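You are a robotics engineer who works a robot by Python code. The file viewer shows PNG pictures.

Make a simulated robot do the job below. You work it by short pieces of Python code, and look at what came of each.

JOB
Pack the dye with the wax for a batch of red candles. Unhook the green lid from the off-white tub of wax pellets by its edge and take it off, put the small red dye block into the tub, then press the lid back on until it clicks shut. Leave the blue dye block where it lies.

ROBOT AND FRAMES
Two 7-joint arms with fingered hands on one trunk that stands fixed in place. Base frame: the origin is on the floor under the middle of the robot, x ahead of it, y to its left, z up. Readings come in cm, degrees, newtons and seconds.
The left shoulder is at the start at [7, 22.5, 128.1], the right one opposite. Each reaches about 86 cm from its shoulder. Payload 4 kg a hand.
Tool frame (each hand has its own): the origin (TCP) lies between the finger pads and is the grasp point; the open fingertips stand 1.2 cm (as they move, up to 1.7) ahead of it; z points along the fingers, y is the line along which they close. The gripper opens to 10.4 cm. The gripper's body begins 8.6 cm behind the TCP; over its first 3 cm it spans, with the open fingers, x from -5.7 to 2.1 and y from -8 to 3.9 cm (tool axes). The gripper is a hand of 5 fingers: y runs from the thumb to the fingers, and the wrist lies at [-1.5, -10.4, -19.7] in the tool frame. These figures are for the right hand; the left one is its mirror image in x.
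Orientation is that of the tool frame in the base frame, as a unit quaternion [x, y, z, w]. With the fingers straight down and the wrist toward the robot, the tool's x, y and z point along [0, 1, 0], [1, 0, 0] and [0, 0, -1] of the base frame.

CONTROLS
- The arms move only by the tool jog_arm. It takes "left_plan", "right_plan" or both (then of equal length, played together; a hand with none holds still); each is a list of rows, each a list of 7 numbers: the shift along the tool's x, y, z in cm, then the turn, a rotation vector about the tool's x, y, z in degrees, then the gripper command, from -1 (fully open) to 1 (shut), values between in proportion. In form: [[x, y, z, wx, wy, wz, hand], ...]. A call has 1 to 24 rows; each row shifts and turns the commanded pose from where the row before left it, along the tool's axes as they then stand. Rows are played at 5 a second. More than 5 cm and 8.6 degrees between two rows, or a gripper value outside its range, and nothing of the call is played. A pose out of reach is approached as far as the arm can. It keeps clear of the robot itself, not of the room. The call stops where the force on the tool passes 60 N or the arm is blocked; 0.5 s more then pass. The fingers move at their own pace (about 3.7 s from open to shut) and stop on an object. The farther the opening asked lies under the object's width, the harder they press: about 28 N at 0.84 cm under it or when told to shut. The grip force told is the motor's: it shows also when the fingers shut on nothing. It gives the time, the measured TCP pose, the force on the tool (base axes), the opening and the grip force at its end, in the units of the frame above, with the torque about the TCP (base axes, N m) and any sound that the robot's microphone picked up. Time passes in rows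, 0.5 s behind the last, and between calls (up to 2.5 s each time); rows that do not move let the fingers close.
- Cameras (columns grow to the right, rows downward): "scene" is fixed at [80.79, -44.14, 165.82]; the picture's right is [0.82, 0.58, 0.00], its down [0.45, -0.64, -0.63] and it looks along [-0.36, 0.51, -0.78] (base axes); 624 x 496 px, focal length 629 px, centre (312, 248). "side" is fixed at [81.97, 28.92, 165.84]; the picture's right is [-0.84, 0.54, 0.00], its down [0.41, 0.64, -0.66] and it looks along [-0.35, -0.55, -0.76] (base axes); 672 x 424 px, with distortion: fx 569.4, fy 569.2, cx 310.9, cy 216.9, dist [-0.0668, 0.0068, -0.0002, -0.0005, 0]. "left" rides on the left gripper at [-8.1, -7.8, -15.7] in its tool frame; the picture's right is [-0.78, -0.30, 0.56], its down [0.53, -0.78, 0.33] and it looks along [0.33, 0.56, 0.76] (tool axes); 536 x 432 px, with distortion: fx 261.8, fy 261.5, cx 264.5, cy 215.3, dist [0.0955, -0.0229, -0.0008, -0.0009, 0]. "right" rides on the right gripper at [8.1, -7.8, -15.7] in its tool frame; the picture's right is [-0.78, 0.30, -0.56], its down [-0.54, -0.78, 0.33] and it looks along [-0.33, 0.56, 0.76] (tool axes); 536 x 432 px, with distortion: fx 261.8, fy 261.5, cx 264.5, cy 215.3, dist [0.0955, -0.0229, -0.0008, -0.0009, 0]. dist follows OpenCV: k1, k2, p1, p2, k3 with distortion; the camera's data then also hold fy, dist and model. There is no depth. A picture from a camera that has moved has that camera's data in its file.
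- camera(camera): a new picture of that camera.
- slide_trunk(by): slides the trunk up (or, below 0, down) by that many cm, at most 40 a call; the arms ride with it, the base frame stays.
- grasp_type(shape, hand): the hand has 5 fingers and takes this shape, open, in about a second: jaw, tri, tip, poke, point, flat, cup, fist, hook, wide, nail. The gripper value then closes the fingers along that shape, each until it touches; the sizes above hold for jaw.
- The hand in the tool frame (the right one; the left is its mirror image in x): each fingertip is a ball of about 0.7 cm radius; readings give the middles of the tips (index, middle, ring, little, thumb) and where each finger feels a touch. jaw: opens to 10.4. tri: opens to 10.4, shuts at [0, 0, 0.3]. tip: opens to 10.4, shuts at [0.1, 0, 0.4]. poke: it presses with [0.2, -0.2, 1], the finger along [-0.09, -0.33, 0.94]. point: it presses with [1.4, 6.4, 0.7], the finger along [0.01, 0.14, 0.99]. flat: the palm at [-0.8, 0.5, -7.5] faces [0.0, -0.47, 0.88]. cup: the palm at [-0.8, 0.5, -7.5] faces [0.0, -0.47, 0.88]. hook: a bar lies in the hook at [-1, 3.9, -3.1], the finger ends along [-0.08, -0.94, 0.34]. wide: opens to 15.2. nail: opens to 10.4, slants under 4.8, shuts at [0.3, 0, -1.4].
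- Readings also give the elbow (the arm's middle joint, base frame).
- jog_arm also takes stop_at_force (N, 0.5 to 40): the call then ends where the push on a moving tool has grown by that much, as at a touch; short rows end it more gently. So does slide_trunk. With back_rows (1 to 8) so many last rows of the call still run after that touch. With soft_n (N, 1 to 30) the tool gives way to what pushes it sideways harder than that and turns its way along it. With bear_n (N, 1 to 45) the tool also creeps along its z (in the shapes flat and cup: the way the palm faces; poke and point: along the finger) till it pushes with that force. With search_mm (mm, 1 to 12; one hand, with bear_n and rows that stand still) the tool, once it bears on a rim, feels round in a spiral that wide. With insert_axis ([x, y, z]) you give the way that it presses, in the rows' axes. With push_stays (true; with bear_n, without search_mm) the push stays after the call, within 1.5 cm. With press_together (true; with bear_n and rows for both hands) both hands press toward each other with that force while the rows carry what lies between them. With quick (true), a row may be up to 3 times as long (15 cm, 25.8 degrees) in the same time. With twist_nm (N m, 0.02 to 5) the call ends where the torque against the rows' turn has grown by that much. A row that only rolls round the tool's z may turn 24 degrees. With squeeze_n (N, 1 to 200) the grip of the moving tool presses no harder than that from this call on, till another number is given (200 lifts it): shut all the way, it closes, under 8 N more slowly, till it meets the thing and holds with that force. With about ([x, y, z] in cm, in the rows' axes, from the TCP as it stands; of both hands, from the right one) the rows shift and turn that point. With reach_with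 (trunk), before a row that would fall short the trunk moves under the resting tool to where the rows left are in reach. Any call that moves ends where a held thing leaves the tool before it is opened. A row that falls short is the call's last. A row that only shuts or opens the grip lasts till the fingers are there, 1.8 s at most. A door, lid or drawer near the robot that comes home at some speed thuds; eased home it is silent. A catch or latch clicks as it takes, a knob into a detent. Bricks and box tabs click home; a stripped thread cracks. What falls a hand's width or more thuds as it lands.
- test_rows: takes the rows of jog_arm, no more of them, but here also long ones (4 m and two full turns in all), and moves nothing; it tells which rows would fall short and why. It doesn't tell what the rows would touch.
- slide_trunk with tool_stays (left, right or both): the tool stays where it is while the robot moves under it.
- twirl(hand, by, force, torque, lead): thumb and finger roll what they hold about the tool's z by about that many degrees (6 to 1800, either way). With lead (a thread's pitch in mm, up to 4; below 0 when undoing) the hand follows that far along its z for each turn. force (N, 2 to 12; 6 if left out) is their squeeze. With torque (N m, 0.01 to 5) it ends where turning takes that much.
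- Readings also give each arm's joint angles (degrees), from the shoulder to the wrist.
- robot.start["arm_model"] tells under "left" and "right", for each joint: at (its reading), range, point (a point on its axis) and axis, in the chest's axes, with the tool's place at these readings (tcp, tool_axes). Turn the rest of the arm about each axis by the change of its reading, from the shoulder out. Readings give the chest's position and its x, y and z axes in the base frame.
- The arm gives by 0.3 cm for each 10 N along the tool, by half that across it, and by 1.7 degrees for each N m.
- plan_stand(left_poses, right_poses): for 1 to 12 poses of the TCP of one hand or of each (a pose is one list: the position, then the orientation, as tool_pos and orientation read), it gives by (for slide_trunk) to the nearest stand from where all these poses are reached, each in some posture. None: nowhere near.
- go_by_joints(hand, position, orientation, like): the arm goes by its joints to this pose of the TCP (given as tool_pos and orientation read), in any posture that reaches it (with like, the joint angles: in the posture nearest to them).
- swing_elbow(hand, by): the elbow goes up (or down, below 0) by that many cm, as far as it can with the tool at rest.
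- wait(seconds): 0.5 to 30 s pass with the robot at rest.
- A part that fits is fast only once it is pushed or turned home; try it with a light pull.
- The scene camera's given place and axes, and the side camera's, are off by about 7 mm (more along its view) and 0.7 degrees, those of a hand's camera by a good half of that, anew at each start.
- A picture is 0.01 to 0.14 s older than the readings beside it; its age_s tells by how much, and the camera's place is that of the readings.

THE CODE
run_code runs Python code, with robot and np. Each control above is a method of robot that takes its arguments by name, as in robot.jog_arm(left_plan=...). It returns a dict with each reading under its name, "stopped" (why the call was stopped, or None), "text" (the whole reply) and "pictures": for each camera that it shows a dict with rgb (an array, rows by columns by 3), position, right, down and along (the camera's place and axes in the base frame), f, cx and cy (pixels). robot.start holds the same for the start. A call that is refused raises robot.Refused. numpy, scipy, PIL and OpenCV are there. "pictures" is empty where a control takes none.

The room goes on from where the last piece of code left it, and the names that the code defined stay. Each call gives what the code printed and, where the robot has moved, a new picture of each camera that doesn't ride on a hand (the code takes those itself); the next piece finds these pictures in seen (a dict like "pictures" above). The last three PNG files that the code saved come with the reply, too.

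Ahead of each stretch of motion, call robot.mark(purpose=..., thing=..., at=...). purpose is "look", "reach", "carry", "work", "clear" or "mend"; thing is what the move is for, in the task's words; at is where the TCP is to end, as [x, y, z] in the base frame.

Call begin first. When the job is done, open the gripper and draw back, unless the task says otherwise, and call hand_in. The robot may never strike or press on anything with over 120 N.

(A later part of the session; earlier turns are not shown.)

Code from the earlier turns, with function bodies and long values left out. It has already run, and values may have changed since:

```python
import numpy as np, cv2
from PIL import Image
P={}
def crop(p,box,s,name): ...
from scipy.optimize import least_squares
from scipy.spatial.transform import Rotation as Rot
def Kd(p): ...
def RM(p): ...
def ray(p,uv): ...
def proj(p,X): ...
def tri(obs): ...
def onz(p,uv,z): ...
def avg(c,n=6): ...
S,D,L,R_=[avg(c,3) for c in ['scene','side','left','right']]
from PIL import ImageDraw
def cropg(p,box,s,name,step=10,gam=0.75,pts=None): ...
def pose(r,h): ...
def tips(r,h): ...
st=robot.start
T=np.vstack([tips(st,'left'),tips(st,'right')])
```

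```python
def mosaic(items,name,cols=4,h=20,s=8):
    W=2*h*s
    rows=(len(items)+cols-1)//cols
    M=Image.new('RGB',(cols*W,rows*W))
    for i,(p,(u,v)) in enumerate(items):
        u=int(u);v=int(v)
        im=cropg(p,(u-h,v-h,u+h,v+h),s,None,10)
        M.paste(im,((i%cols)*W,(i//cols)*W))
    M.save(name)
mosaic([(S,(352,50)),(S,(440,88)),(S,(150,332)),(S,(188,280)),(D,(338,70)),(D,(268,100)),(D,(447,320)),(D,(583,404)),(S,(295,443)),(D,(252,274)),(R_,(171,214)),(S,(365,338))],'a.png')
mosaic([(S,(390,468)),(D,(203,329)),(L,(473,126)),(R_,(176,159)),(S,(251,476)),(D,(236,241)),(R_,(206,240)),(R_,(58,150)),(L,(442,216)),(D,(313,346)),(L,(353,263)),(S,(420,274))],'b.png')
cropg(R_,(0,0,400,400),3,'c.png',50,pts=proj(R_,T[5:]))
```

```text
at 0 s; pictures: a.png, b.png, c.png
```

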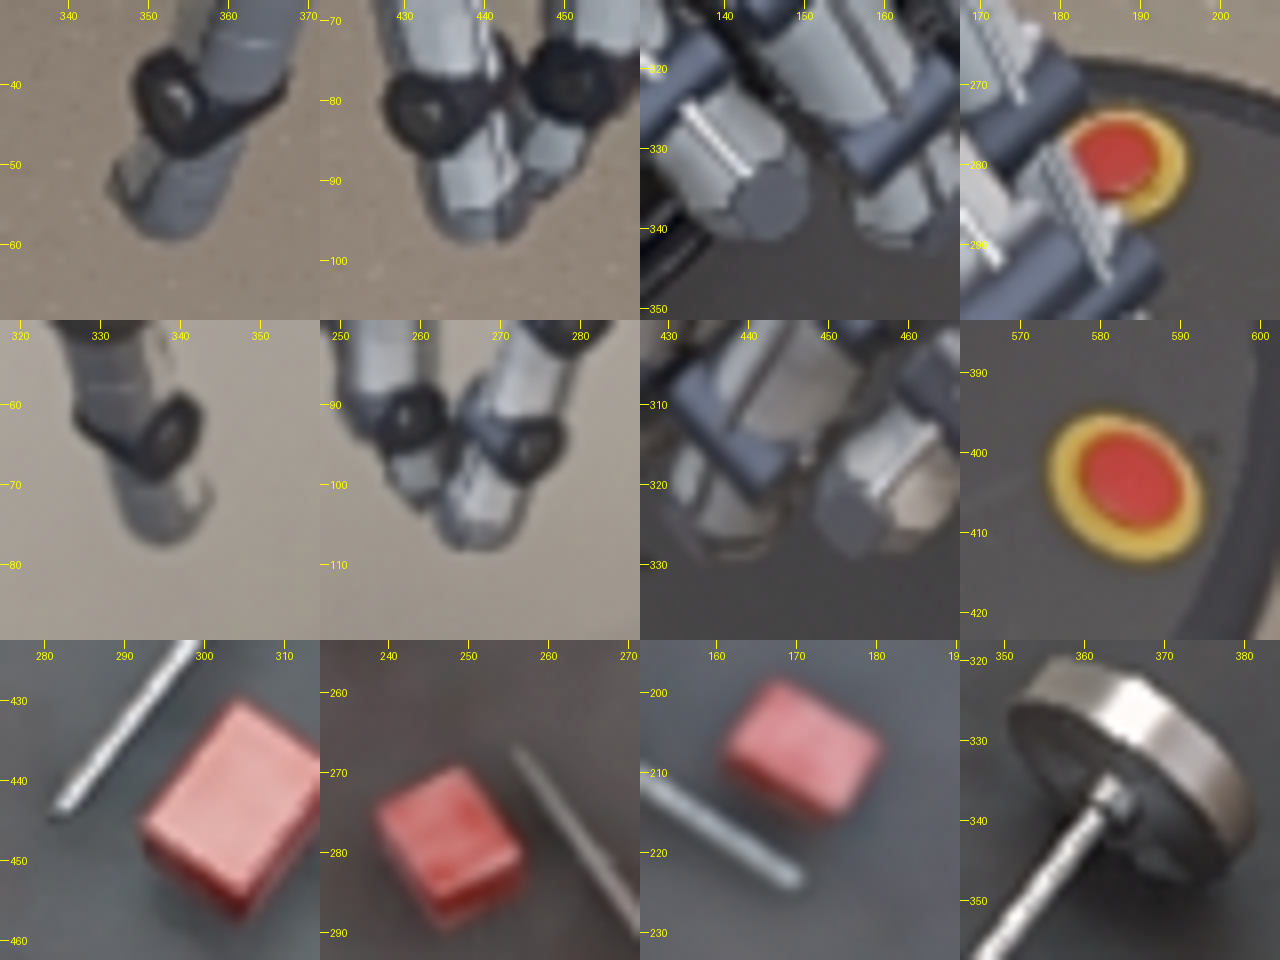

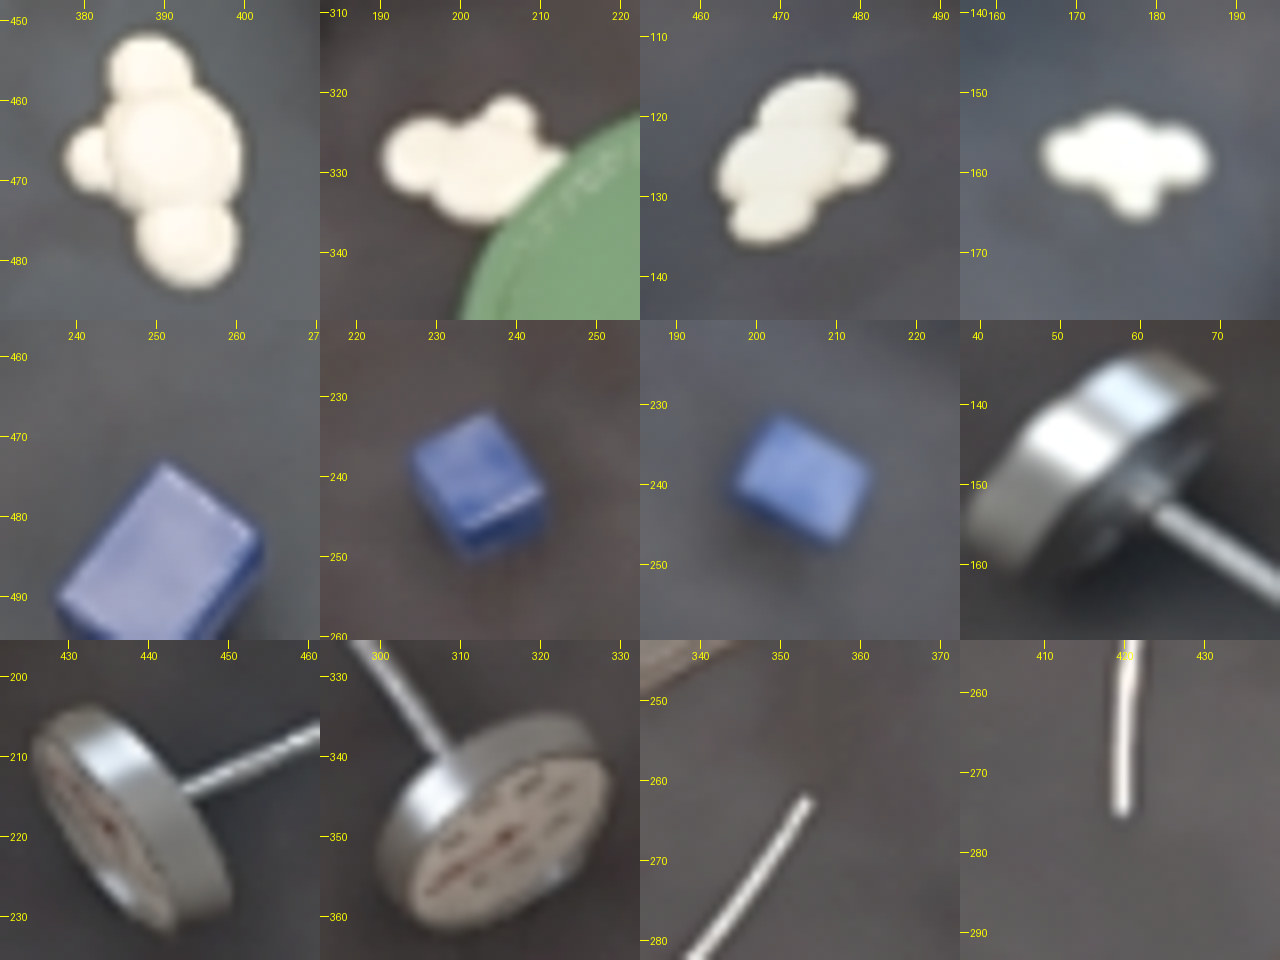

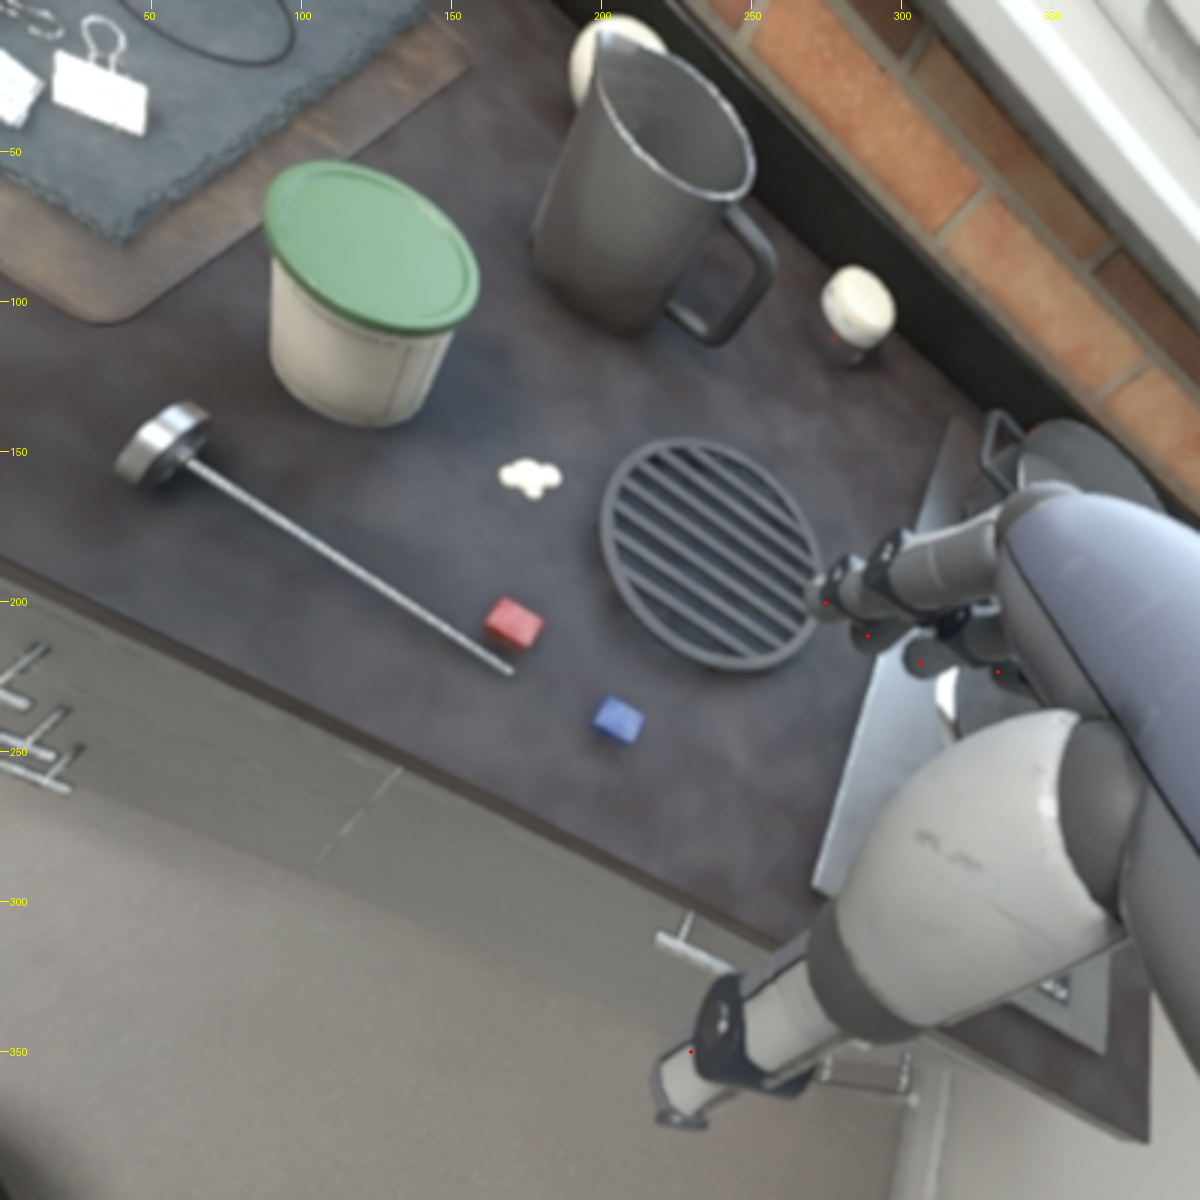

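```python
def corr(p,x):
    q=dict(p);M=RM(p)
    q['position']=np.array(p['position'])+M.T@x[:3]
    M2=Rot.from_rotvec(np.radians(x[3:])).as_matrix()@M
    q['right'],q['down'],q['along']=M2
    return q
pics={'S':(S,0),'D':(D,1),'L':(L,2),'R':(R_,3)}
obs={
 'waxbig':{'S':(391,466.2),'D':(203.3,329.8),'L':(470.8,126.4),'R':(175.6,157.3)},
 'waxsm':{'S':(381.8,467.2),'D':(206,323.3),'L':(479.6,125.7),'R':(177.3,163.3)},
 'waxmid':{'S':(393,477.4),'D':(195.4,328),'L':(473.2,118.9),'R':(182.4,157.9)},
 'waxm2':{'S':(388.3,456.7),'L':(469,132.2),'R':(169.6,158)},
 'ttip':{'S':(282.2,444),'D':(256,267),'R':(170.3,223.8)},
 'r1':{'S':(304.3,429.5),'D':(256.9,280),'R':(167.4,198.2)},
 'r2':{'S':(292,445.3),'D':(248.8,269),'R':(160.7,208)},
 'r3':{'S':(304.8,454.6),'D':(238.2,274.5),'R':(175,215.5)},
 'r4':{'S':(316.6,438.6),'D':(246,285.7),'R':(181,206.5)},
 'b1':{'S':(251,473),'D':(243.6,241.8),'R':(203,231.2)},
 'b2':{'S':(237.6,490),'D':(236.4,231.7),'R':(197,240.5)},
 'b4':{'S':(262.8,482.6),'D':(233.8,247),'R':(214.2,238.5)},
 'dial':{'L':(435,218.7),'D':(315.6,350)},
 'stem':{'S':(362,339),'R':(62,153.3)},
 'wick':{'L':(353.4,262),'S':(419.7,275.3)},
 'estop':{'S':(186.7,279),'D':(584,403.4)},
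 'hob':{'D':(206.5,177),'R':(270.5,294.5)},
 'slate':{'L':(360.5,207),'R':(39.5,82)},
 'slate2':{'L':(272.5,262.5),'S':(511.5,232.5)},
}
known=[(T[4],'S',(353,53.3),1.5),(T[0],'S',(438.2,91.8),1.5),(T[5],'S',(142.5,333.5),2),(T[6],'S',(162.5,335),3),
 (T[9],'D',(337.7,72.5),1.5),(T[5],'D',(268,103),1.5),(T[0],'D',(457,321.5),2),(T[1],'D',(437,322),3),
 (T[0],'L',(257,199),2.5),(T[1],'L',(242,210.5),2.5),(T[2],'L',(224.5,217),2.5),
 (T[5],'R',(274.5,199),2.5),(T[6],'R',(290,210.5),2.5),(T[7],'R',(307,218.5),2.5)]
flat={'waxbig':0.1,'waxsm':0.1,'waxmid':0.1,'waxm2':0.1,'ttip':0.2,'wick':0.1}
def BA(extra=None):
    names=list(obs)
    X0=np.array([tri([(pics[k][0],uv) for k,uv in obs[n].items()])[0] for n in names])
    def res(x):
        cs=x[:24].reshape(4,6);X=x[25:].reshape(-1,3);zt=x[24]
        C={k:corr(p,cs[i]) for k,(p,i) in pics.items()}
        r=[]
        for n,Xi in zip(names,X):
            for k,uv in obs[n].items(): r+=list((proj(C[k],Xi)[0]-uv)/0.5)
            if n in flat: r.append((Xi[2]-zt-flat[n])/0.08)
        for Xk,k,uv,s in known: r+=list((proj(C[k],Xk)[0]-uv)/s)
        for i in range(4):
            f=1 if i<2 else .55
            r+=list(cs[i]/(f*np.array([.4,.4,.7,.45,.45,.45])))
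        return np.array(r)
    s=least_squares(res,np.r_[np.zeros(24),89.5,X0.ravel()],loss='soft_l1',f_scale=2)
    cov=np.linalg.inv(s.jac.T@s.jac)
    print('cost',s.cost,'n',len(s.fun),'zt',s.x[24],np.sqrt(cov[24,24]))
    return s.x[:24].reshape(4,6),dict(zip(names,s.x[25:].reshape(-1,3))),s.x[24]
np.set_printoptions(precision=2,suppress=True,linewidth=160)
cs,XP,zt=BA()
print(cs)
C={k:corr(p,cs[i]) for k,(p,i) in pics.items()}
for n in XP: print(n,XP[n],[ (k,np.round(proj(C[k],XP[n])[0]-uv,1)) for k,uv in obs[n].items()])
for Xk,k,uv,s in known: print(k,proj(C[k],Xk)[0]-uv)
def lidcont(p,seed):
    a=cv2.resize(p['rgb'],None,fx=4,fy=4,interpolation=cv2.INTER_CUBIC).astype(float)
    g=a[...,1]-(a[...,0]+a[...,2])/2
    m=(g>13).astype(np.uint8)
    n,lab=cv2.connectedComponents(m)
    m=(lab==lab[int(seed[1]*4),int(seed[0]*4)]).astype(np.uint8)
    c=max(cv2.findContours(m,cv2.RETR_EXTERNAL,cv2.CHAIN_APPROX_NONE)[0],key=len)[:,0]
    return (c+.5)/4-.5
cont={k:lidcont(C[k],s) for k,s in dict(S=(440,360),D=(235,351),L=(403,138),R=(123,81)).items()}
ang=np.linspace(0,2*np.pi,120,endpoint=False);dirs=np.c_[np.cos(ang),np.sin(ang)][::3]
def circ(c,r): return np.c_[c[0]+r*np.cos(ang),c[1]+r*np.sin(ang),np.full(len(ang),c[2])]
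def resl(x):
    r=[]
    for k in cont:
        pp=proj(C[k],np.vstack([circ(x[:3],x[3]),circ(x[:3]-[0,0,x[4]],x[3])]))
        r+=list((pp@dirs.T).max(0)-(cont[k]@dirs.T).max(0))
    return r
s=least_squares(resl,[71.4,-5.4,99.4,4.6,.6]);print(s.x,np.std(s.fun));lid=s.x
```

```text
cost 533.1321478825665 n 164 zt 91.95624359138897 0.29500860276013424
[[ 0.68 -0.02  2.49 -1.26  0.8  -0.22]
 [-0.34 -0.9   1.86  0.19 -0.8   0.32]
 [-0.23  0.04  0.19 -0.05  0.01  0.45]
 [-0.06  0.08 -0.38 -0.45 -0.04 -0.77]]
waxbig [ 71.05 -15.25  92.05] [('S', array([-0.1, -0.1])), ('D', array([0.1, 0.1])), ('L', array([-0.3, -0.2])), ('R', array([0.1, 0.2]))]
waxsm [ 70.25 -16.    92.07] [('S', array([-0.3,  0.2])), ('D', array([0.1, 0.1])), ('L', array([0. , 0.2])), ('R', array([ 0.1, -0.6]))]
waxmid [ 71.91 -16.21  92.03] [('S', array([ 0. , -0.1])), ('D', array([-0.2, -0.2])), ('L', array([0.1, 0.2])), ('R', array([ 0. , -0.2]))]
waxm2 [ 70.23 -14.48  92.06] [('S', array([-0.1,  0.1])), ('L', array([-0. ,  0.2])), ('R', array([ 0.2, -0.2]))]
ttip [ 59.15 -20.52  92.2 ] [('S', array([-1.2,  0.3])), ('D', array([1.1, 1.4])), ('R', array([ 0.6, -1.9]))]
r1 [ 60.88 -17.95  93.89] [('S', array([ 1.1, -0.1])), ('D', array([-2.1, -1.4])), ('R', array([-2.7,  4. ]))]
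r2 [ 60.68 -20.18  93.5 ] [('S', array([ 0.8, -0.5])), ('D', array([0.2, 0.3])), ('R', array([15. ,  3.2]))]
r3 [ 62.27 -20.21  92.9 ] [('S', array([-1. ,  0.1])), ('D', array([1.9, 1.5])), ('R', array([  4.3, -10. ]))]
r4 [ 62.43 -18.01  93.25] [('S', array([-0.6,  0.7])), ('D', array([-0.1, -0.4])), ('R', array([-12.4,  -9.5]))]
b1 [ 59.   -25.57  93.92] [('S', array([ 0.9, -0.1])), ('D', array([-1.9, -2. ])), ('R', array([-2.6,  3.3]))]
b2 [ 58.79 -27.78  93.44] [('S', array([ 0.6, -0.4])), ('D', array([0.2, 0.4])), ('R', array([12.8,  2.2]))]
b4 [ 60.45 -25.61  93.15] [('S', array([-0.5,  0.6])), ('D', array([ 0.1, -0.5])), ('R', array([-11.7,  -9.3]))]
dial [59.72 -2.85 94.22] [('L', array([ 0.3, -0.8])), ('D', array([0.6, 0.4]))]
stem [59.57 -3.53 93.58] [('S', array([ 0.2, -0.2])), ('R', array([0.1, 0.2]))]
wick [60.11 11.07 92.03] [('L', array([-0.1, -0.2])), ('S', array([-0.1, -0.1]))]
estop [-5.87 19.02 33.14] [('S', array([-0.1, -0.1])), ('D', array([-0.1,  0.1]))]
hob [ 56.67 -43.72  91.37] [('D', array([-0.1, -0.1])), ('R', array([-0.1,  0. ]))]
slate [68.12  5.   92.85] [('L', array([0. , 0.1])), ('R', array([ 0., -0.]))]
slate2 [67.62 25.77 92.53] [('L', array([0.3, 0.1])), ('S', array([ 0.2, -0.1]))]
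S [-3.11  0.05]
S [1.1  0.58]
S [ 36.1 -10.8]
S [2.72 2.46]
D [0.72 0.18]
D [-1.55  0.54]
D [-35.83 -15.71]
D [-3.49 -0.51]
L [-2.12  2.25]
L [-1.81  1.57]
L [-3.41  2.55]
R [0.57 2.86]
R [-1.11  1.79]
R [-0.63  2.53]
[ 70.4   -5.06 101.66   4.26   0.72] 1.1010196633279519
at 0 s; pictures: none, as the robot has not moved
```

```python
obs['r1']['R']=(160.7,208);obs['r2']['R']=(175,215.5);obs['r3']['R']=(181,206.5);obs['r4']['R']=(167.4,198.2)
obs['b1']['R']=(197,240.5);obs['b2']['R']=(210,248);obs['b4']['R']=(203,231.2)
known[2]=(T[8],'S',(142.5,333.5),2);known[3]=(T[7],'S',(162.5,335),3)
known[6]=(T[3],'D',(457,321.5),2);known[7]=(T[2],'D',(437,322),3)
cs,XP,zt=BA()
print(cs)
C={k:corr(p,cs[i]) for k,(p,i) in pics.items()}
for n in XP: print(n,XP[n],[ (k,np.round(proj(C[k],XP[n])[0]-uv,1).tolist()) for k,uv in obs[n].items()])
for Xk,k,uv,s in known: print(k,proj(C[k],Xk)[0]-uv)
s=least_squares(resl,[71.4,-5.4,99.4,4.6,.6]);print(s.x,np.std(s.fun));lid=s.x
def show_model(pts,name,cams=None,c0=None,h=55,s=5):
    cams=cams or list(C.values())
    ims=[]
    for p in cams:
        u,v=proj(p,c0 if c0 is not None else pts.mean(0))[0].astype(int)
        ims.append(np.array(cropg(p,(u-h,v-h,u+h,v+h),s,None,20,pts=proj(p,pts))))
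    if len(ims)%2: ims.append(ims[0]*0)
    Image.fromarray(np.vstack([np.hstack(ims[i:i+2]) for i in range(0,len(ims),2)])).save(name)
show_model(np.vstack([circ(lid[:3],lid[3])[::3],circ(lid[:3]-[0,0,lid[4]],lid[3])[::3],circ([lid[0],lid[1],zt],3.9)[::3]]),'a.png')
```

```text
cost 20.4928808556283 n 164 zt 89.82440263603522 0.2128446148654901
[[-0.01  0.12 -0.3  -0.67  0.47  0.24]
 [ 0.29 -0.42 -0.69  0.32 -0.24 -0.17]
 [-0.29  0.12  0.07  0.11  0.09  0.29]
 [ 0.01  0.03  0.62  0.01 -0.1  -0.13]]
waxbig [ 72.   -15.87  89.9 ] [('S', [-0.0, -0.2]), ('D', [-0.0, -0.0]), ('L', [-0.3, -0.3]), ('R', [0.1, 0.5])]
waxsm [ 71.16 -16.66  89.92] [('S', [-0.1, -0.0]), ('D', [-0.1, 0.0]), ('L', [0.0, 0.1]), ('R', [0.0, -0.2])]
waxmid [ 72.9  -16.87  89.88] [('S', [0.1, -0.3]), ('D', [-0.3, -0.2]), ('L', [0.0, 0.1]), ('R', [0.1, 0.1])]
waxm2 [ 71.14 -15.08  89.93] [('S', [0.0, -0.0]), ('L', [-0.0, 0.1]), ('R', [0.1, 0.1])]
ttip [ 59.57 -21.46  90.09] [('S', [-0.2, 0.1]), ('D', [0.2, 0.9]), ('R', [0.3, 0.2])]
r1 [ 60.91 -18.66  90.98] [('S', [-0.4, 0.0]), ('D', [0.2, 0.3]), ('R', [0.3, -0.5])]
r2 [ 60.95 -21.21  91.11] [('S', [-0.2, 0.2]), ('D', [0.3, 0.0]), ('R', [0.0, -0.4])]
r3 [ 62.94 -21.23  91.15] [('S', [0.0, 0.2]), ('D', [0.0, -0.2]), ('R', [-0.3, -0.1])]
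r4 [ 62.93 -18.69  91.08] [('S', [0.3, -0.1]), ('D', [-0.1, -0.1]), ('R', [-0.0, 0.4])]
b1 [ 58.96 -26.7   90.96] [('S', [0.0, -0.1]), ('D', [0.1, 0.2]), ('R', [0.3, 0.1])]
b2 [ 58.97 -29.24  91.09] [('S', [-0.4, 0.1]), ('D', [0.1, 0.0]), ('R', [-0.2, -0.6])]
b4 [ 60.89 -26.77  91.02] [('S', [0.5, 0.0]), ('D', [-0.4, -0.6]), ('R', [-0.5, 0.6])]
dial [60.11 -2.84 92.09] [('L', [-0.0, 0.0]), ('D', [-0.0, -0.0])]
stem [60.02 -4.01 92.03] [('S', [-0.1, 0.1]), ('R', [-0.1, -0.1])]
wick [60.5  11.64 89.93] [('L', [0.1, 0.1]), ('S', [0.1, 0.0])]
estop [-8.47 19.91 26.41] [('S', [-0.0, -0.0]), ('D', [-0.0, 0.0])]
hob [ 57.18 -44.78  90.2 ] [('D', [-0.0, -0.0]), ('R', [-0.0, 0.0])]
slate [69.48  5.32 89.76] [('L', [-0.0, -0.1]), ('R', [-0.0, 0.0])]
slate2 [68.33 26.92 90.73] [('L', [0.3, 0.1]), ('S', [0.2, -0.1])]
S [-0.2  -0.13]
S [0.52 0.3 ]
S [2.45 0.99]
S [-0.81  0.97]
D [-0.55 -0.31]
D [-0.49 -0.15]
D [ 0.31 -1.3 ]
D [ 2.39 -0.83]
L [-1.1   0.65]
L [-0.69 -0.01]
L [-2.16  0.99]
R [0.1  0.73]
R [-1.08  0.29]
R [0.05 1.6 ]
[71.22 -5.23 99.88  4.46  0.61] 0.24026559314848453
at 0 s; pictures: a.png
```

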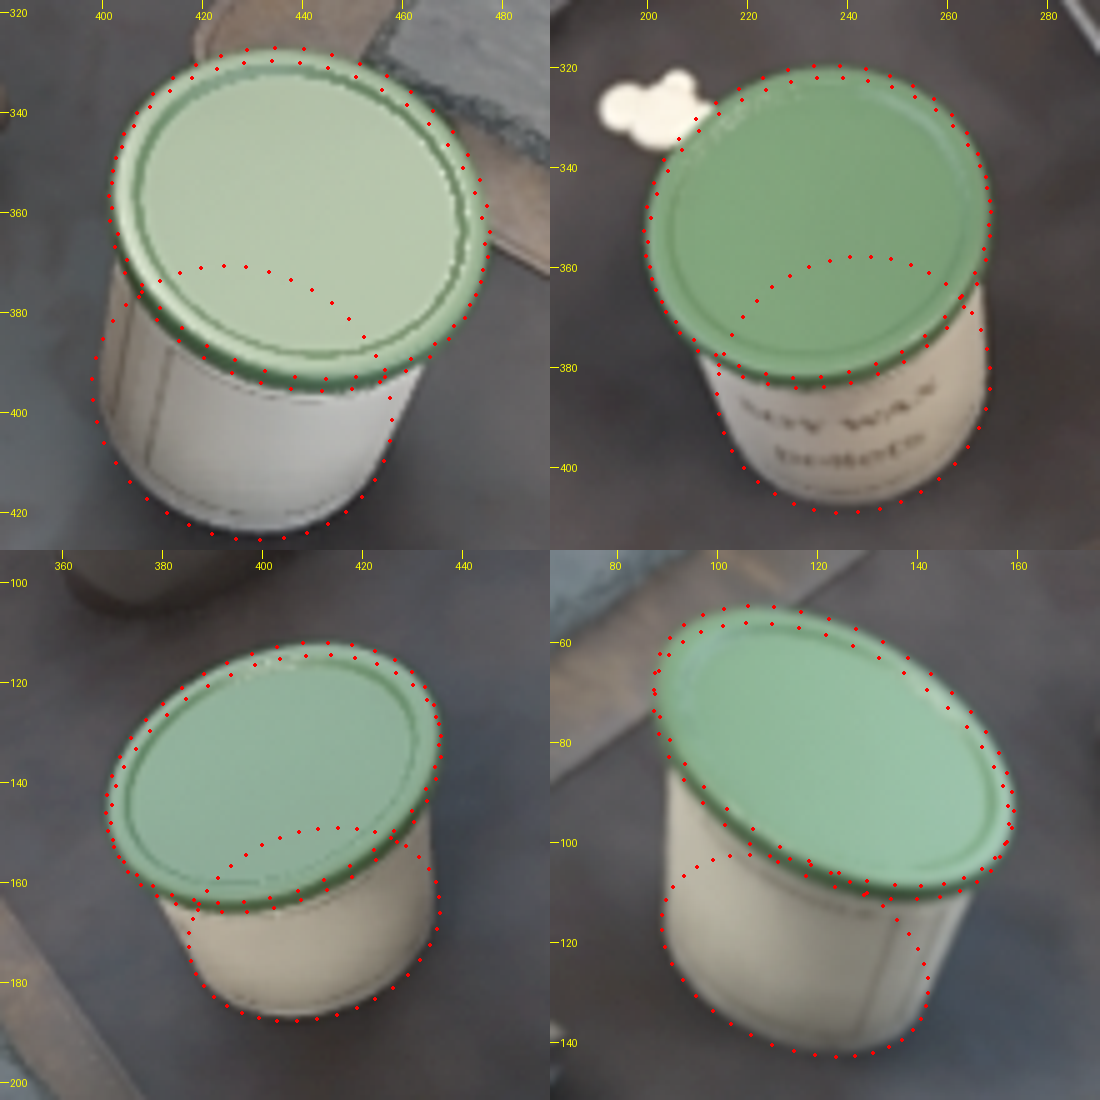

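```python
a=cropg(S,(330,0,480,110),7,None,10);b=cropg(D,(220,0,370,115),7,None,10)
M=Image.new('RGB',(1050,770+805));M.paste(a,(0,0));M.paste(b,(0,770));M.save('a.png')
cropg(L,(120,140,340,390),5,'b.png',10)
cropg(R_,(200,140,420,390),5,'c.png',10)
print('spout',tri([(C['L'],(337,55)),(C['R'],(199,10)),(C['D'],(66,421))]))
for k,pts in {'D':[(18,385),(62,335),(103,365),(95,395)],'S':[(540,485),(580,444),(620,450)],'R':[(250,55),(238,66),(205,42)]}.items():
    print(k,[onz(C[k],uv,104) for uv in pts])
print('trivet',[onz(C['D'],uv,91.8) for uv in [(95,285),(160,232),(206,268),(140,323)]])
print('edge',[onz(C['D'],uv,89.9) for uv in [(157,81),(300,270),(416,420)]])
```

```text
spout (array([ 92.23,  -5.91, 103.13]), [array([-0.4,  0.7]), array([0.6, 0.2]), array([ 0.2, -0.3])])
D [array([ 95.64, -12.68, 104.  ]), array([ 89.08, -16.41, 104.  ]), array([ 86.11,  -9.75, 104.  ]), array([ 88.23,  -6.62, 104.  ])]
S [array([ 86.42, -14.33, 104.  ]), array([ 88.09,  -8.07, 104.  ]), array([ 91.59,  -6.34, 104.  ])]
R [array([ 91.77, -16.73, 104.  ]), array([ 86.54, -16.12, 104.  ]), array([ 85.11,  -9.96, 104.  ])]
trivet [array([ 83.25, -31.26,  91.8 ]), array([ 70.17, -35.71,  91.8 ]), array([ 66.89, -24.7 ,  91.8 ]), array([ 79.79, -20.93,  91.8 ])]
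edge [array([ 53.07, -78.72,  89.9 ]), array([ 53.67, -17.3 ,  89.9 ]), array([53.77, 12.65, 89.9 ])]
at 0 s; pictures: a.png, b.png, c.png
```

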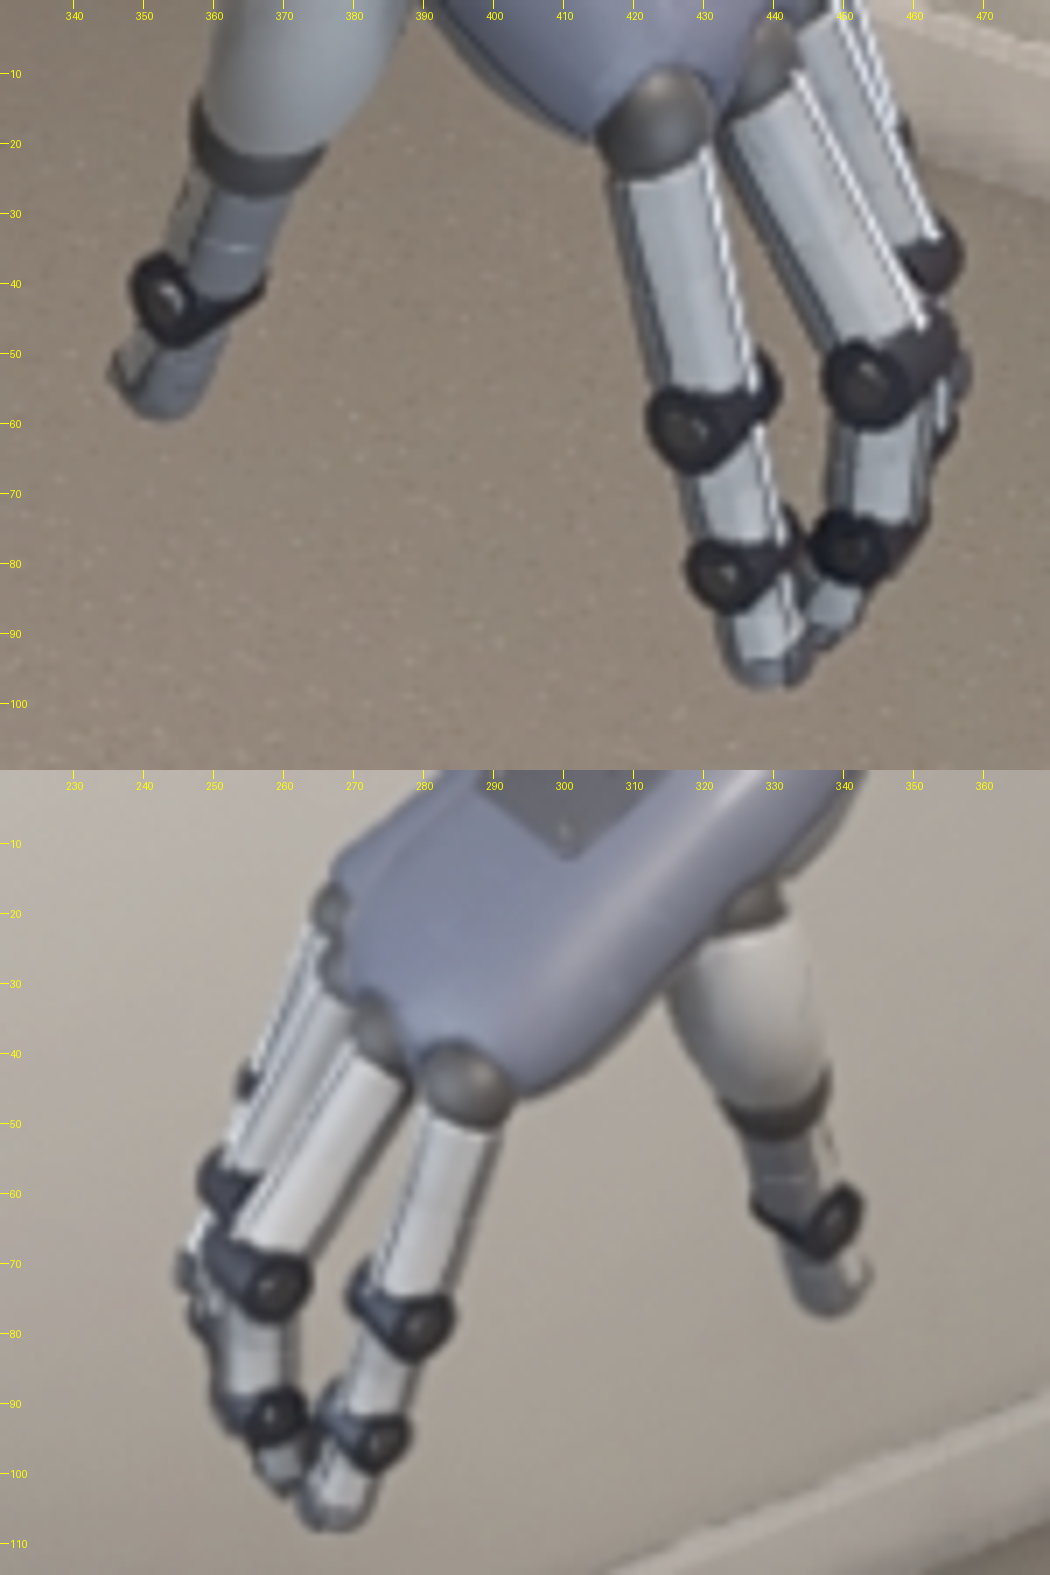

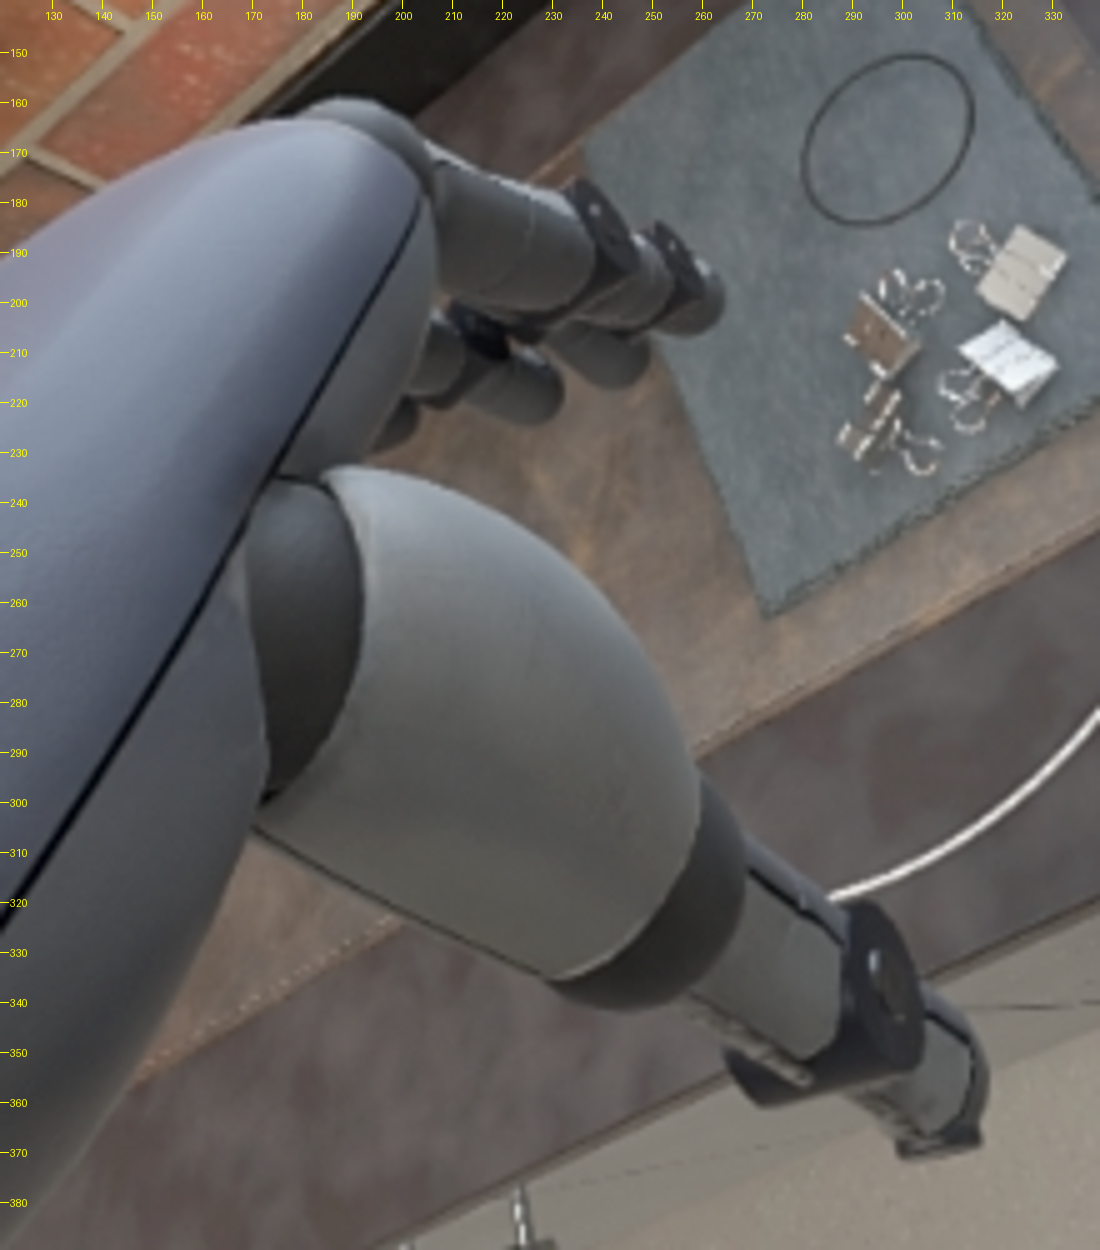

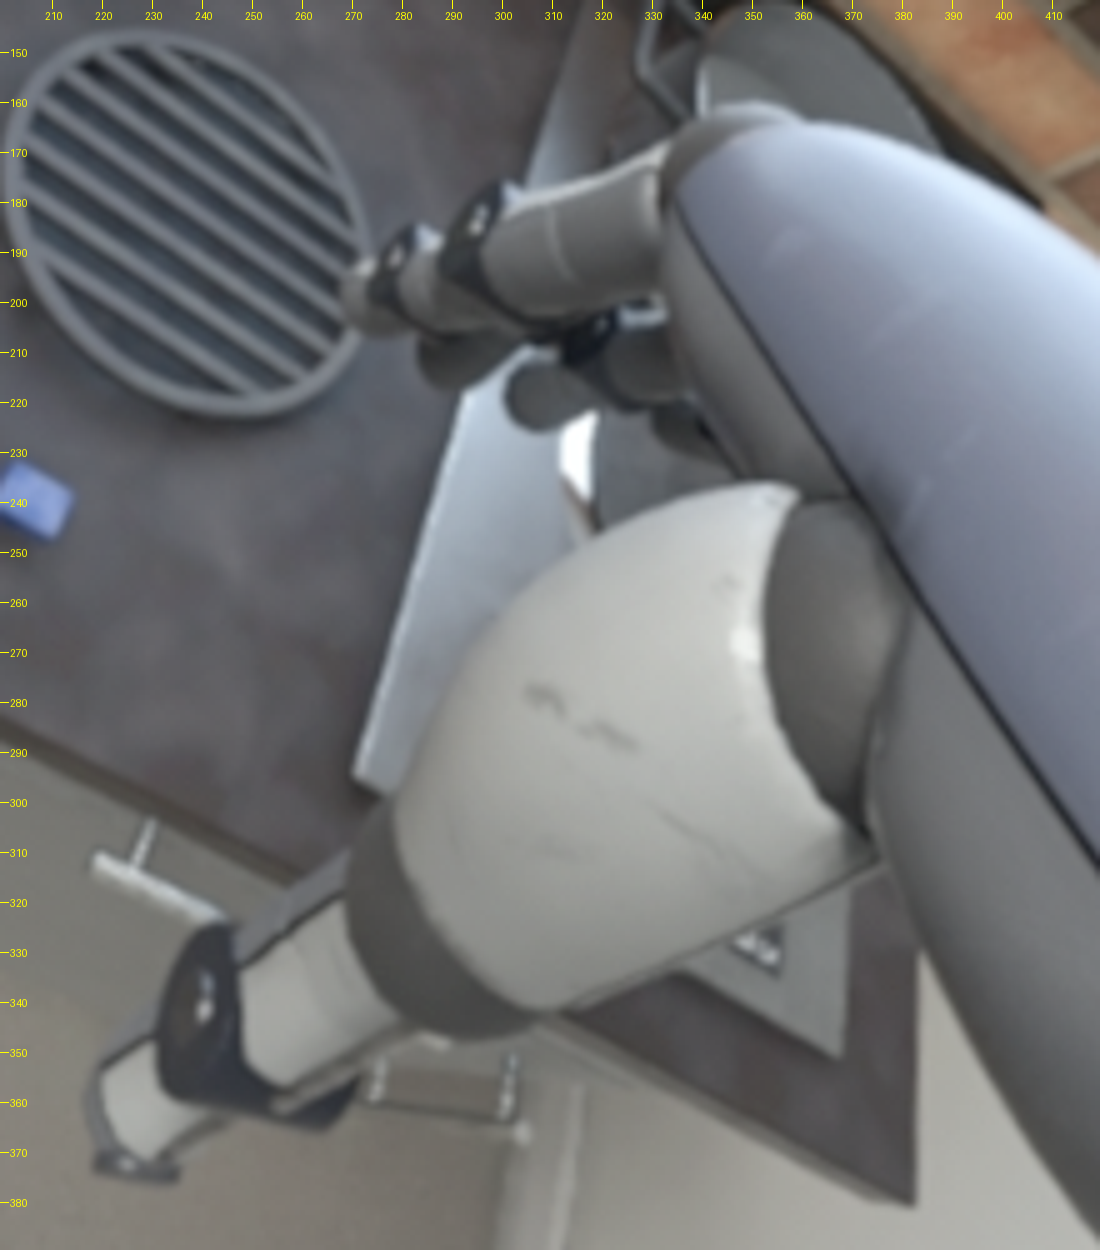

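```python
def toolray(k,uv,h):
    o,v=ray(C[k],uv);p,q=pose(st,h);o=q.inv().apply(o-p);v=q.inv().apply(v)
    if h=='left': o[0]*=-1;v[0]*=-1
    return o,v
def tri_r(rs):
    A=np.zeros((3,3));b=np.zeros(3)
    for o,v in rs: M=np.eye(3)-np.outer(v,v);A+=M;b+=M@o
    X=np.linalg.solve(A,b);return X,[round(float(np.linalg.norm(np.cross(X-o,v))),2) for o,v in rs]
J={'th_tip':[('S',(353,53.5),'left'),('D',(337.7,72.7),'right'),('L',(305,355),'left'),('R',(228,358),'right')],
'th_ip':[('S',(357,42),'left'),('D',(334.5,63),'right'),('L',(285,343),'left'),('R',(249,348),'right')],
'th_mcp':[('S',(366.5,18),'left'),('D',(330,45),'right'),('L',(236,308),'left'),('R',(300,313),'right')],
'i_dip':[('S',(436.5,79.5),'left'),('D',(271.5,93.5),'right'),('L',(250,196),'left'),('R',(282,196.5),'right')],
'i_pip':[('S',(431.5,58),'left'),('D',(276.5,76.5),'right'),('L',(234,192),'left'),('R',(300,192),'right')],
'i_mcp':[('S',(423,17),'left'),('D',(286,45),'right'),('L',(189,176),'left'),('R',(349,178),'right')],
'm_dip':[('S',(453.5,76),'left'),('D',(256.5,90.5),'right'),('S',(179,314),'right'),('D',(420,304),'left')],
'm_pip':[('S',(456.5,52),'left'),('D',(256.5,71),'right'),('S',(172,296),'right'),('D',(422,283),'left')],
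'm_mcp':[('S',(437,9),'left'),('D',(274,38),'right'),('S',(138,249),'right'),('D',(463,238),'left')],
'r_dip':[('S',(161,327),'right'),('D',(437,314),'left'),('R',(324,212),'right'),('L',(209,212),'left')],
'r_pip':[('S',(147,304),'right'),('D',(452,291),'left')],
'l_pip':[('S',(115,303),'right'),('D',(481,293),'left')],
'l_mcp':[('S',(86,272),'right'),('D',(512,263),'left')],
}
for n,o in J.items(): print(n,*tri_r([toolray(*a) for a in o]))
def Rdown(psi):
    c,s=np.cos(np.radians(psi)),np.sin(np.radians(psi))
    return Rot.from_matrix(np.array([[-s,c,0],[c,s,0],[0,0,-1]]).T)
def Rside(a,pitch):
    a,p=np.radians([a,pitch])
    z=np.array([np.cos(a)*np.cos(p),np.sin(a)*np.cos(p),-np.sin(p)]);y=np.array([np.sin(a),-np.cos(a),0])
    return Rot.from_matrix(np.array([np.cross(y,z),y,z]).T)
AM=st['arm_model']
def fk(h,q,chest=np.array([0.05,0,128.])):
    m=AM[h];Rr=Rot.identity();t=np.zeros(3);pts=[]
    for i in range(7):
        p=np.array(m['point'][i]);a=np.array(m['axis'][i]);a/=np.linalg.norm(a)
        pts.append(Rr.apply(p)+t)
        r=Rot.from_rotvec(a*np.radians(q[i]-m['at'][i]))
        t=t+Rr.apply(p-r.apply(p));Rr=Rr*r
    return Rr.apply(m['tcp'])+t+chest,Rr*Rot.from_matrix(np.array(m['tool_axes']).T),np.array(pts)+chest
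def ik(h,p,R,q0,chest=np.array([0.05,0,128.])):
    rg=np.array(AM[h]['range']);q0=np.clip(np.array(q0,float),rg[:,0]+1.01,rg[:,1]-1.01)
    def f(q):
        a,b,_=fk(h,q,chest);return np.r_[a-p,np.degrees((b*R.inv()).as_rotvec())*.3,(q-q0)*.003]
    s=least_squares(f,q0,bounds=(rg[:,0]+1,rg[:,1]-1));return s.x,np.linalg.norm(s.fun[:6])
def row(p0,R0,p1,R1,g):
    return [*map(float,R0.inv().apply(np.array(p1)-p0)),*map(float,np.degrees((R0.inv()*R1).as_rotvec())),float(g)]
tub=np.array([71.22,-5.23])
for psi in [-30,-45,-60,-75]:
    p=np.r_[tub,99.8]
    print(psi,ik('left',p,Rdown(psi),st['left_joint angles']),robot.test_rows(left_plan=[row(*pose(st,'left'),p,Rdown(psi),-1)])['text'])
for a,pi in [(60,20),(75,20),(90,20),(75,10),(90,10),(75,30)]:
    p=np.r_[tub,95]
    print(a,pi,ik('right',p,Rside(a,pi),st['right_joint angles']),robot.test_rows(right_plan=[row(*pose(st,'right'),p,Rside(a,pi),-1)])['text'])
```

```text
th_tip [-0.04 -6.02  0.37] [0.06, 0.03, 0.17, 0.1]
th_ip [-0.02 -5.4  -1.49] [0.09, 0.04, 0.11, 0.17]
th_mcp [ 0.48 -3.94 -5.42] [0.26, 0.3, 0.16, 0.39]
i_dip [ 0.8   5.31 -1.15] [0.09, 0.02, 0.11, 0.05]
i_pip [ 0.85  4.41 -3.54] [0.06, 0.04, 0.14, 0.09]
i_mcp [ 1.04  2.92 -7.92] [0.09, 0.13, 0.11, 0.2]
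m_dip [-0.93  6.58 -1.14] [0.05, 0.07, 0.29, 0.27]
m_pip [-0.84  6.51 -4.11] [0.14, 0.1, 0.25, 0.45]
m_mcp [-0.89  3.48 -8.01] [0.14, 0.08, 0.09, 0.15]
r_dip [-2.94  6.27 -1.61] [0.11, 0.32, 0.21, 0.16]
r_pip [-4.24  7.81 -8.06] [0.01, 0.01]
l_pip [ -7.15   9.14 -12.71] [0.02, 0.02]
l_mcp [ -6.99   6.66 -13.96] [0.05, 0.05]
-30 (array([  80.78,    1.91,  -88.61,   46.47, -109.22,   48.98, -160.28]), np.float64(0.008555970385662874)) every row is in reach
left fingertips at the last pose, as now bent (base frame): [[76.0, -8.7, 99.5], [76.9, -7.3, 99.4], [77.8, -5.8, 99.8], [78.3, -4.4, 101.7], [66.1, -2.3, 99.5]]
-45 (array([  87.66,    4.13, -105.43,   50.77,  -90.26,   37.67, -171.  ]), np.float64(1.742474163699046)) left hand would fall short: row 1 (row 1: joint 7 at its end (1 is at the shoulder); short by 3.1 cm and 4.0 degrees; another posture of the arm reaches the last pose; with reach_with the robot looks for a place from which the rows are in reach)
left fingertips at the last pose, as now bent (base frame): [[74.9, -9.8, 99.5], [76.2, -8.7, 99.4], [77.5, -7.5, 99.8], [78.3, -6.3, 101.7], [67.1, -1.1, 99.5]]
-60 (array([  92.36,    6.27, -115.23,   59.57,  -90.11,   27.98, -171.  ]), np.float64(4.832828669392226)) left hand would fall short: row 1 (row 1: joint 7 at its end (1 is at the shoulder); short by 8.4 cm and 15.0 degrees; another posture of the arm reaches the last pose; with reach_with the robot looks for a place from which the rows are in reach)
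left fingertips at the last pose, as now bent (base frame): [[73.6, -10.6, 99.5], [75.1, -9.8, 99.4], [76.7, -9.1, 99.8], [77.8, -8.1, 101.7], [68.3, -0.2, 99.5]]
-75 (array([  98.81,    5.22, -128.92,   66.33,  -90.09,   14.36, -171.  ]), np.float64(7.749858297918535)) left hand would fall short: row 1 (row 1: joint 7 at its end (1 is at the shoulder); short by 12.6 cm and 28.0 degrees; no clear posture reaches the last pose from here; it does with the tool turned by [8.0, -29.0, 0.0] degrees about the base axes; with reach_with the robot looks for a place from which the rows are in reach)
left fingertips at the last pose, as now bent (base frame): [[72.2, -11.0, 99.5], [73.8, -10.7, 99.4], [75.5, -10.3, 99.8], [76.9, -9.7, 101.7], [69.7, 0.4, 99.5]]
60 20 (array([ 24.42,   2.63, -14.89,  73.46,  27.29, -23.66,  58.22]), np.float64(0.006159238063051334)) every row is in reach
right fingertips at the last pose, as now bent (base frame): [[76.4, -7.7, 95.5], [76.3, -8.2, 93.9], [75.8, -9.0, 92.4], [74.5, -10.9, 91.7], [66.2, -2.1, 95.0]]
75 20 (array([ 32.66,  11.81, -23.92,  63.87,  71.9 , -26.6 ,  25.11]), np.float64(0.007151973181568519)) every row is in reach
right fingertips at the last pose, as now bent (base frame): [[76.9, -6.2, 95.5], [76.9, -6.7, 93.9], [76.6, -7.7, 92.4], [75.8, -9.8, 91.7], [65.5, -3.5, 95.0]]
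90 20 (array([ 40.98,   6.71, -12.07,  46.1 ,  85.19, -47.94,  -3.33]), np.float64(0.009676150303919615)) every row is in reach
right fingertips at the last pose, as now bent (base frame): [[77.0, -4.7, 95.5], [77.1, -5.2, 93.9], [77.1, -6.2, 92.4], [76.9, -8.5, 91.7], [65.3, -5.0, 95.0]]
75 10 (array([ 52.75,  26.51, -79.53,  57.64,  48.83,  15.65,  98.67]), np.float64(0.019360351619639005)) every row is in reach
right fingertips at the last pose, as now bent (base frame): [[76.9, -6.3, 95.6], [76.9, -6.5, 93.9], [76.7, -7.2, 92.3], [76.0, -9.2, 91.2], [65.5, -3.5, 95.0]]
90 10 (array([ 42.54,   3.08,  -2.37,  36.05,  92.5 , -52.95, -14.37]), np.float64(0.013529541892702654)) every row is in reach
right fingertips at the last pose, as now bent (base frame): [[77.0, -4.8, 95.6], [77.1, -5.0, 93.9], [77.1, -5.7, 92.3], [76.9, -7.8, 91.2], [65.3, -5.0, 95.1]]
75 30 (array([ 35.97,  15.3 , -31.16,  68.15,  52.35, -30.31,  45.53]), np.float64(0.004067586916019207)) every row is in reach
right fingertips at the last pose, as now bent (base frame): [[76.9, -6.2, 95.4], [76.8, -6.9, 93.9], [76.5, -8.1, 92.7], [75.7, -10.4, 92.3], [65.5, -3.5, 95.0]]
at 0 s; pictures: scene, side
```

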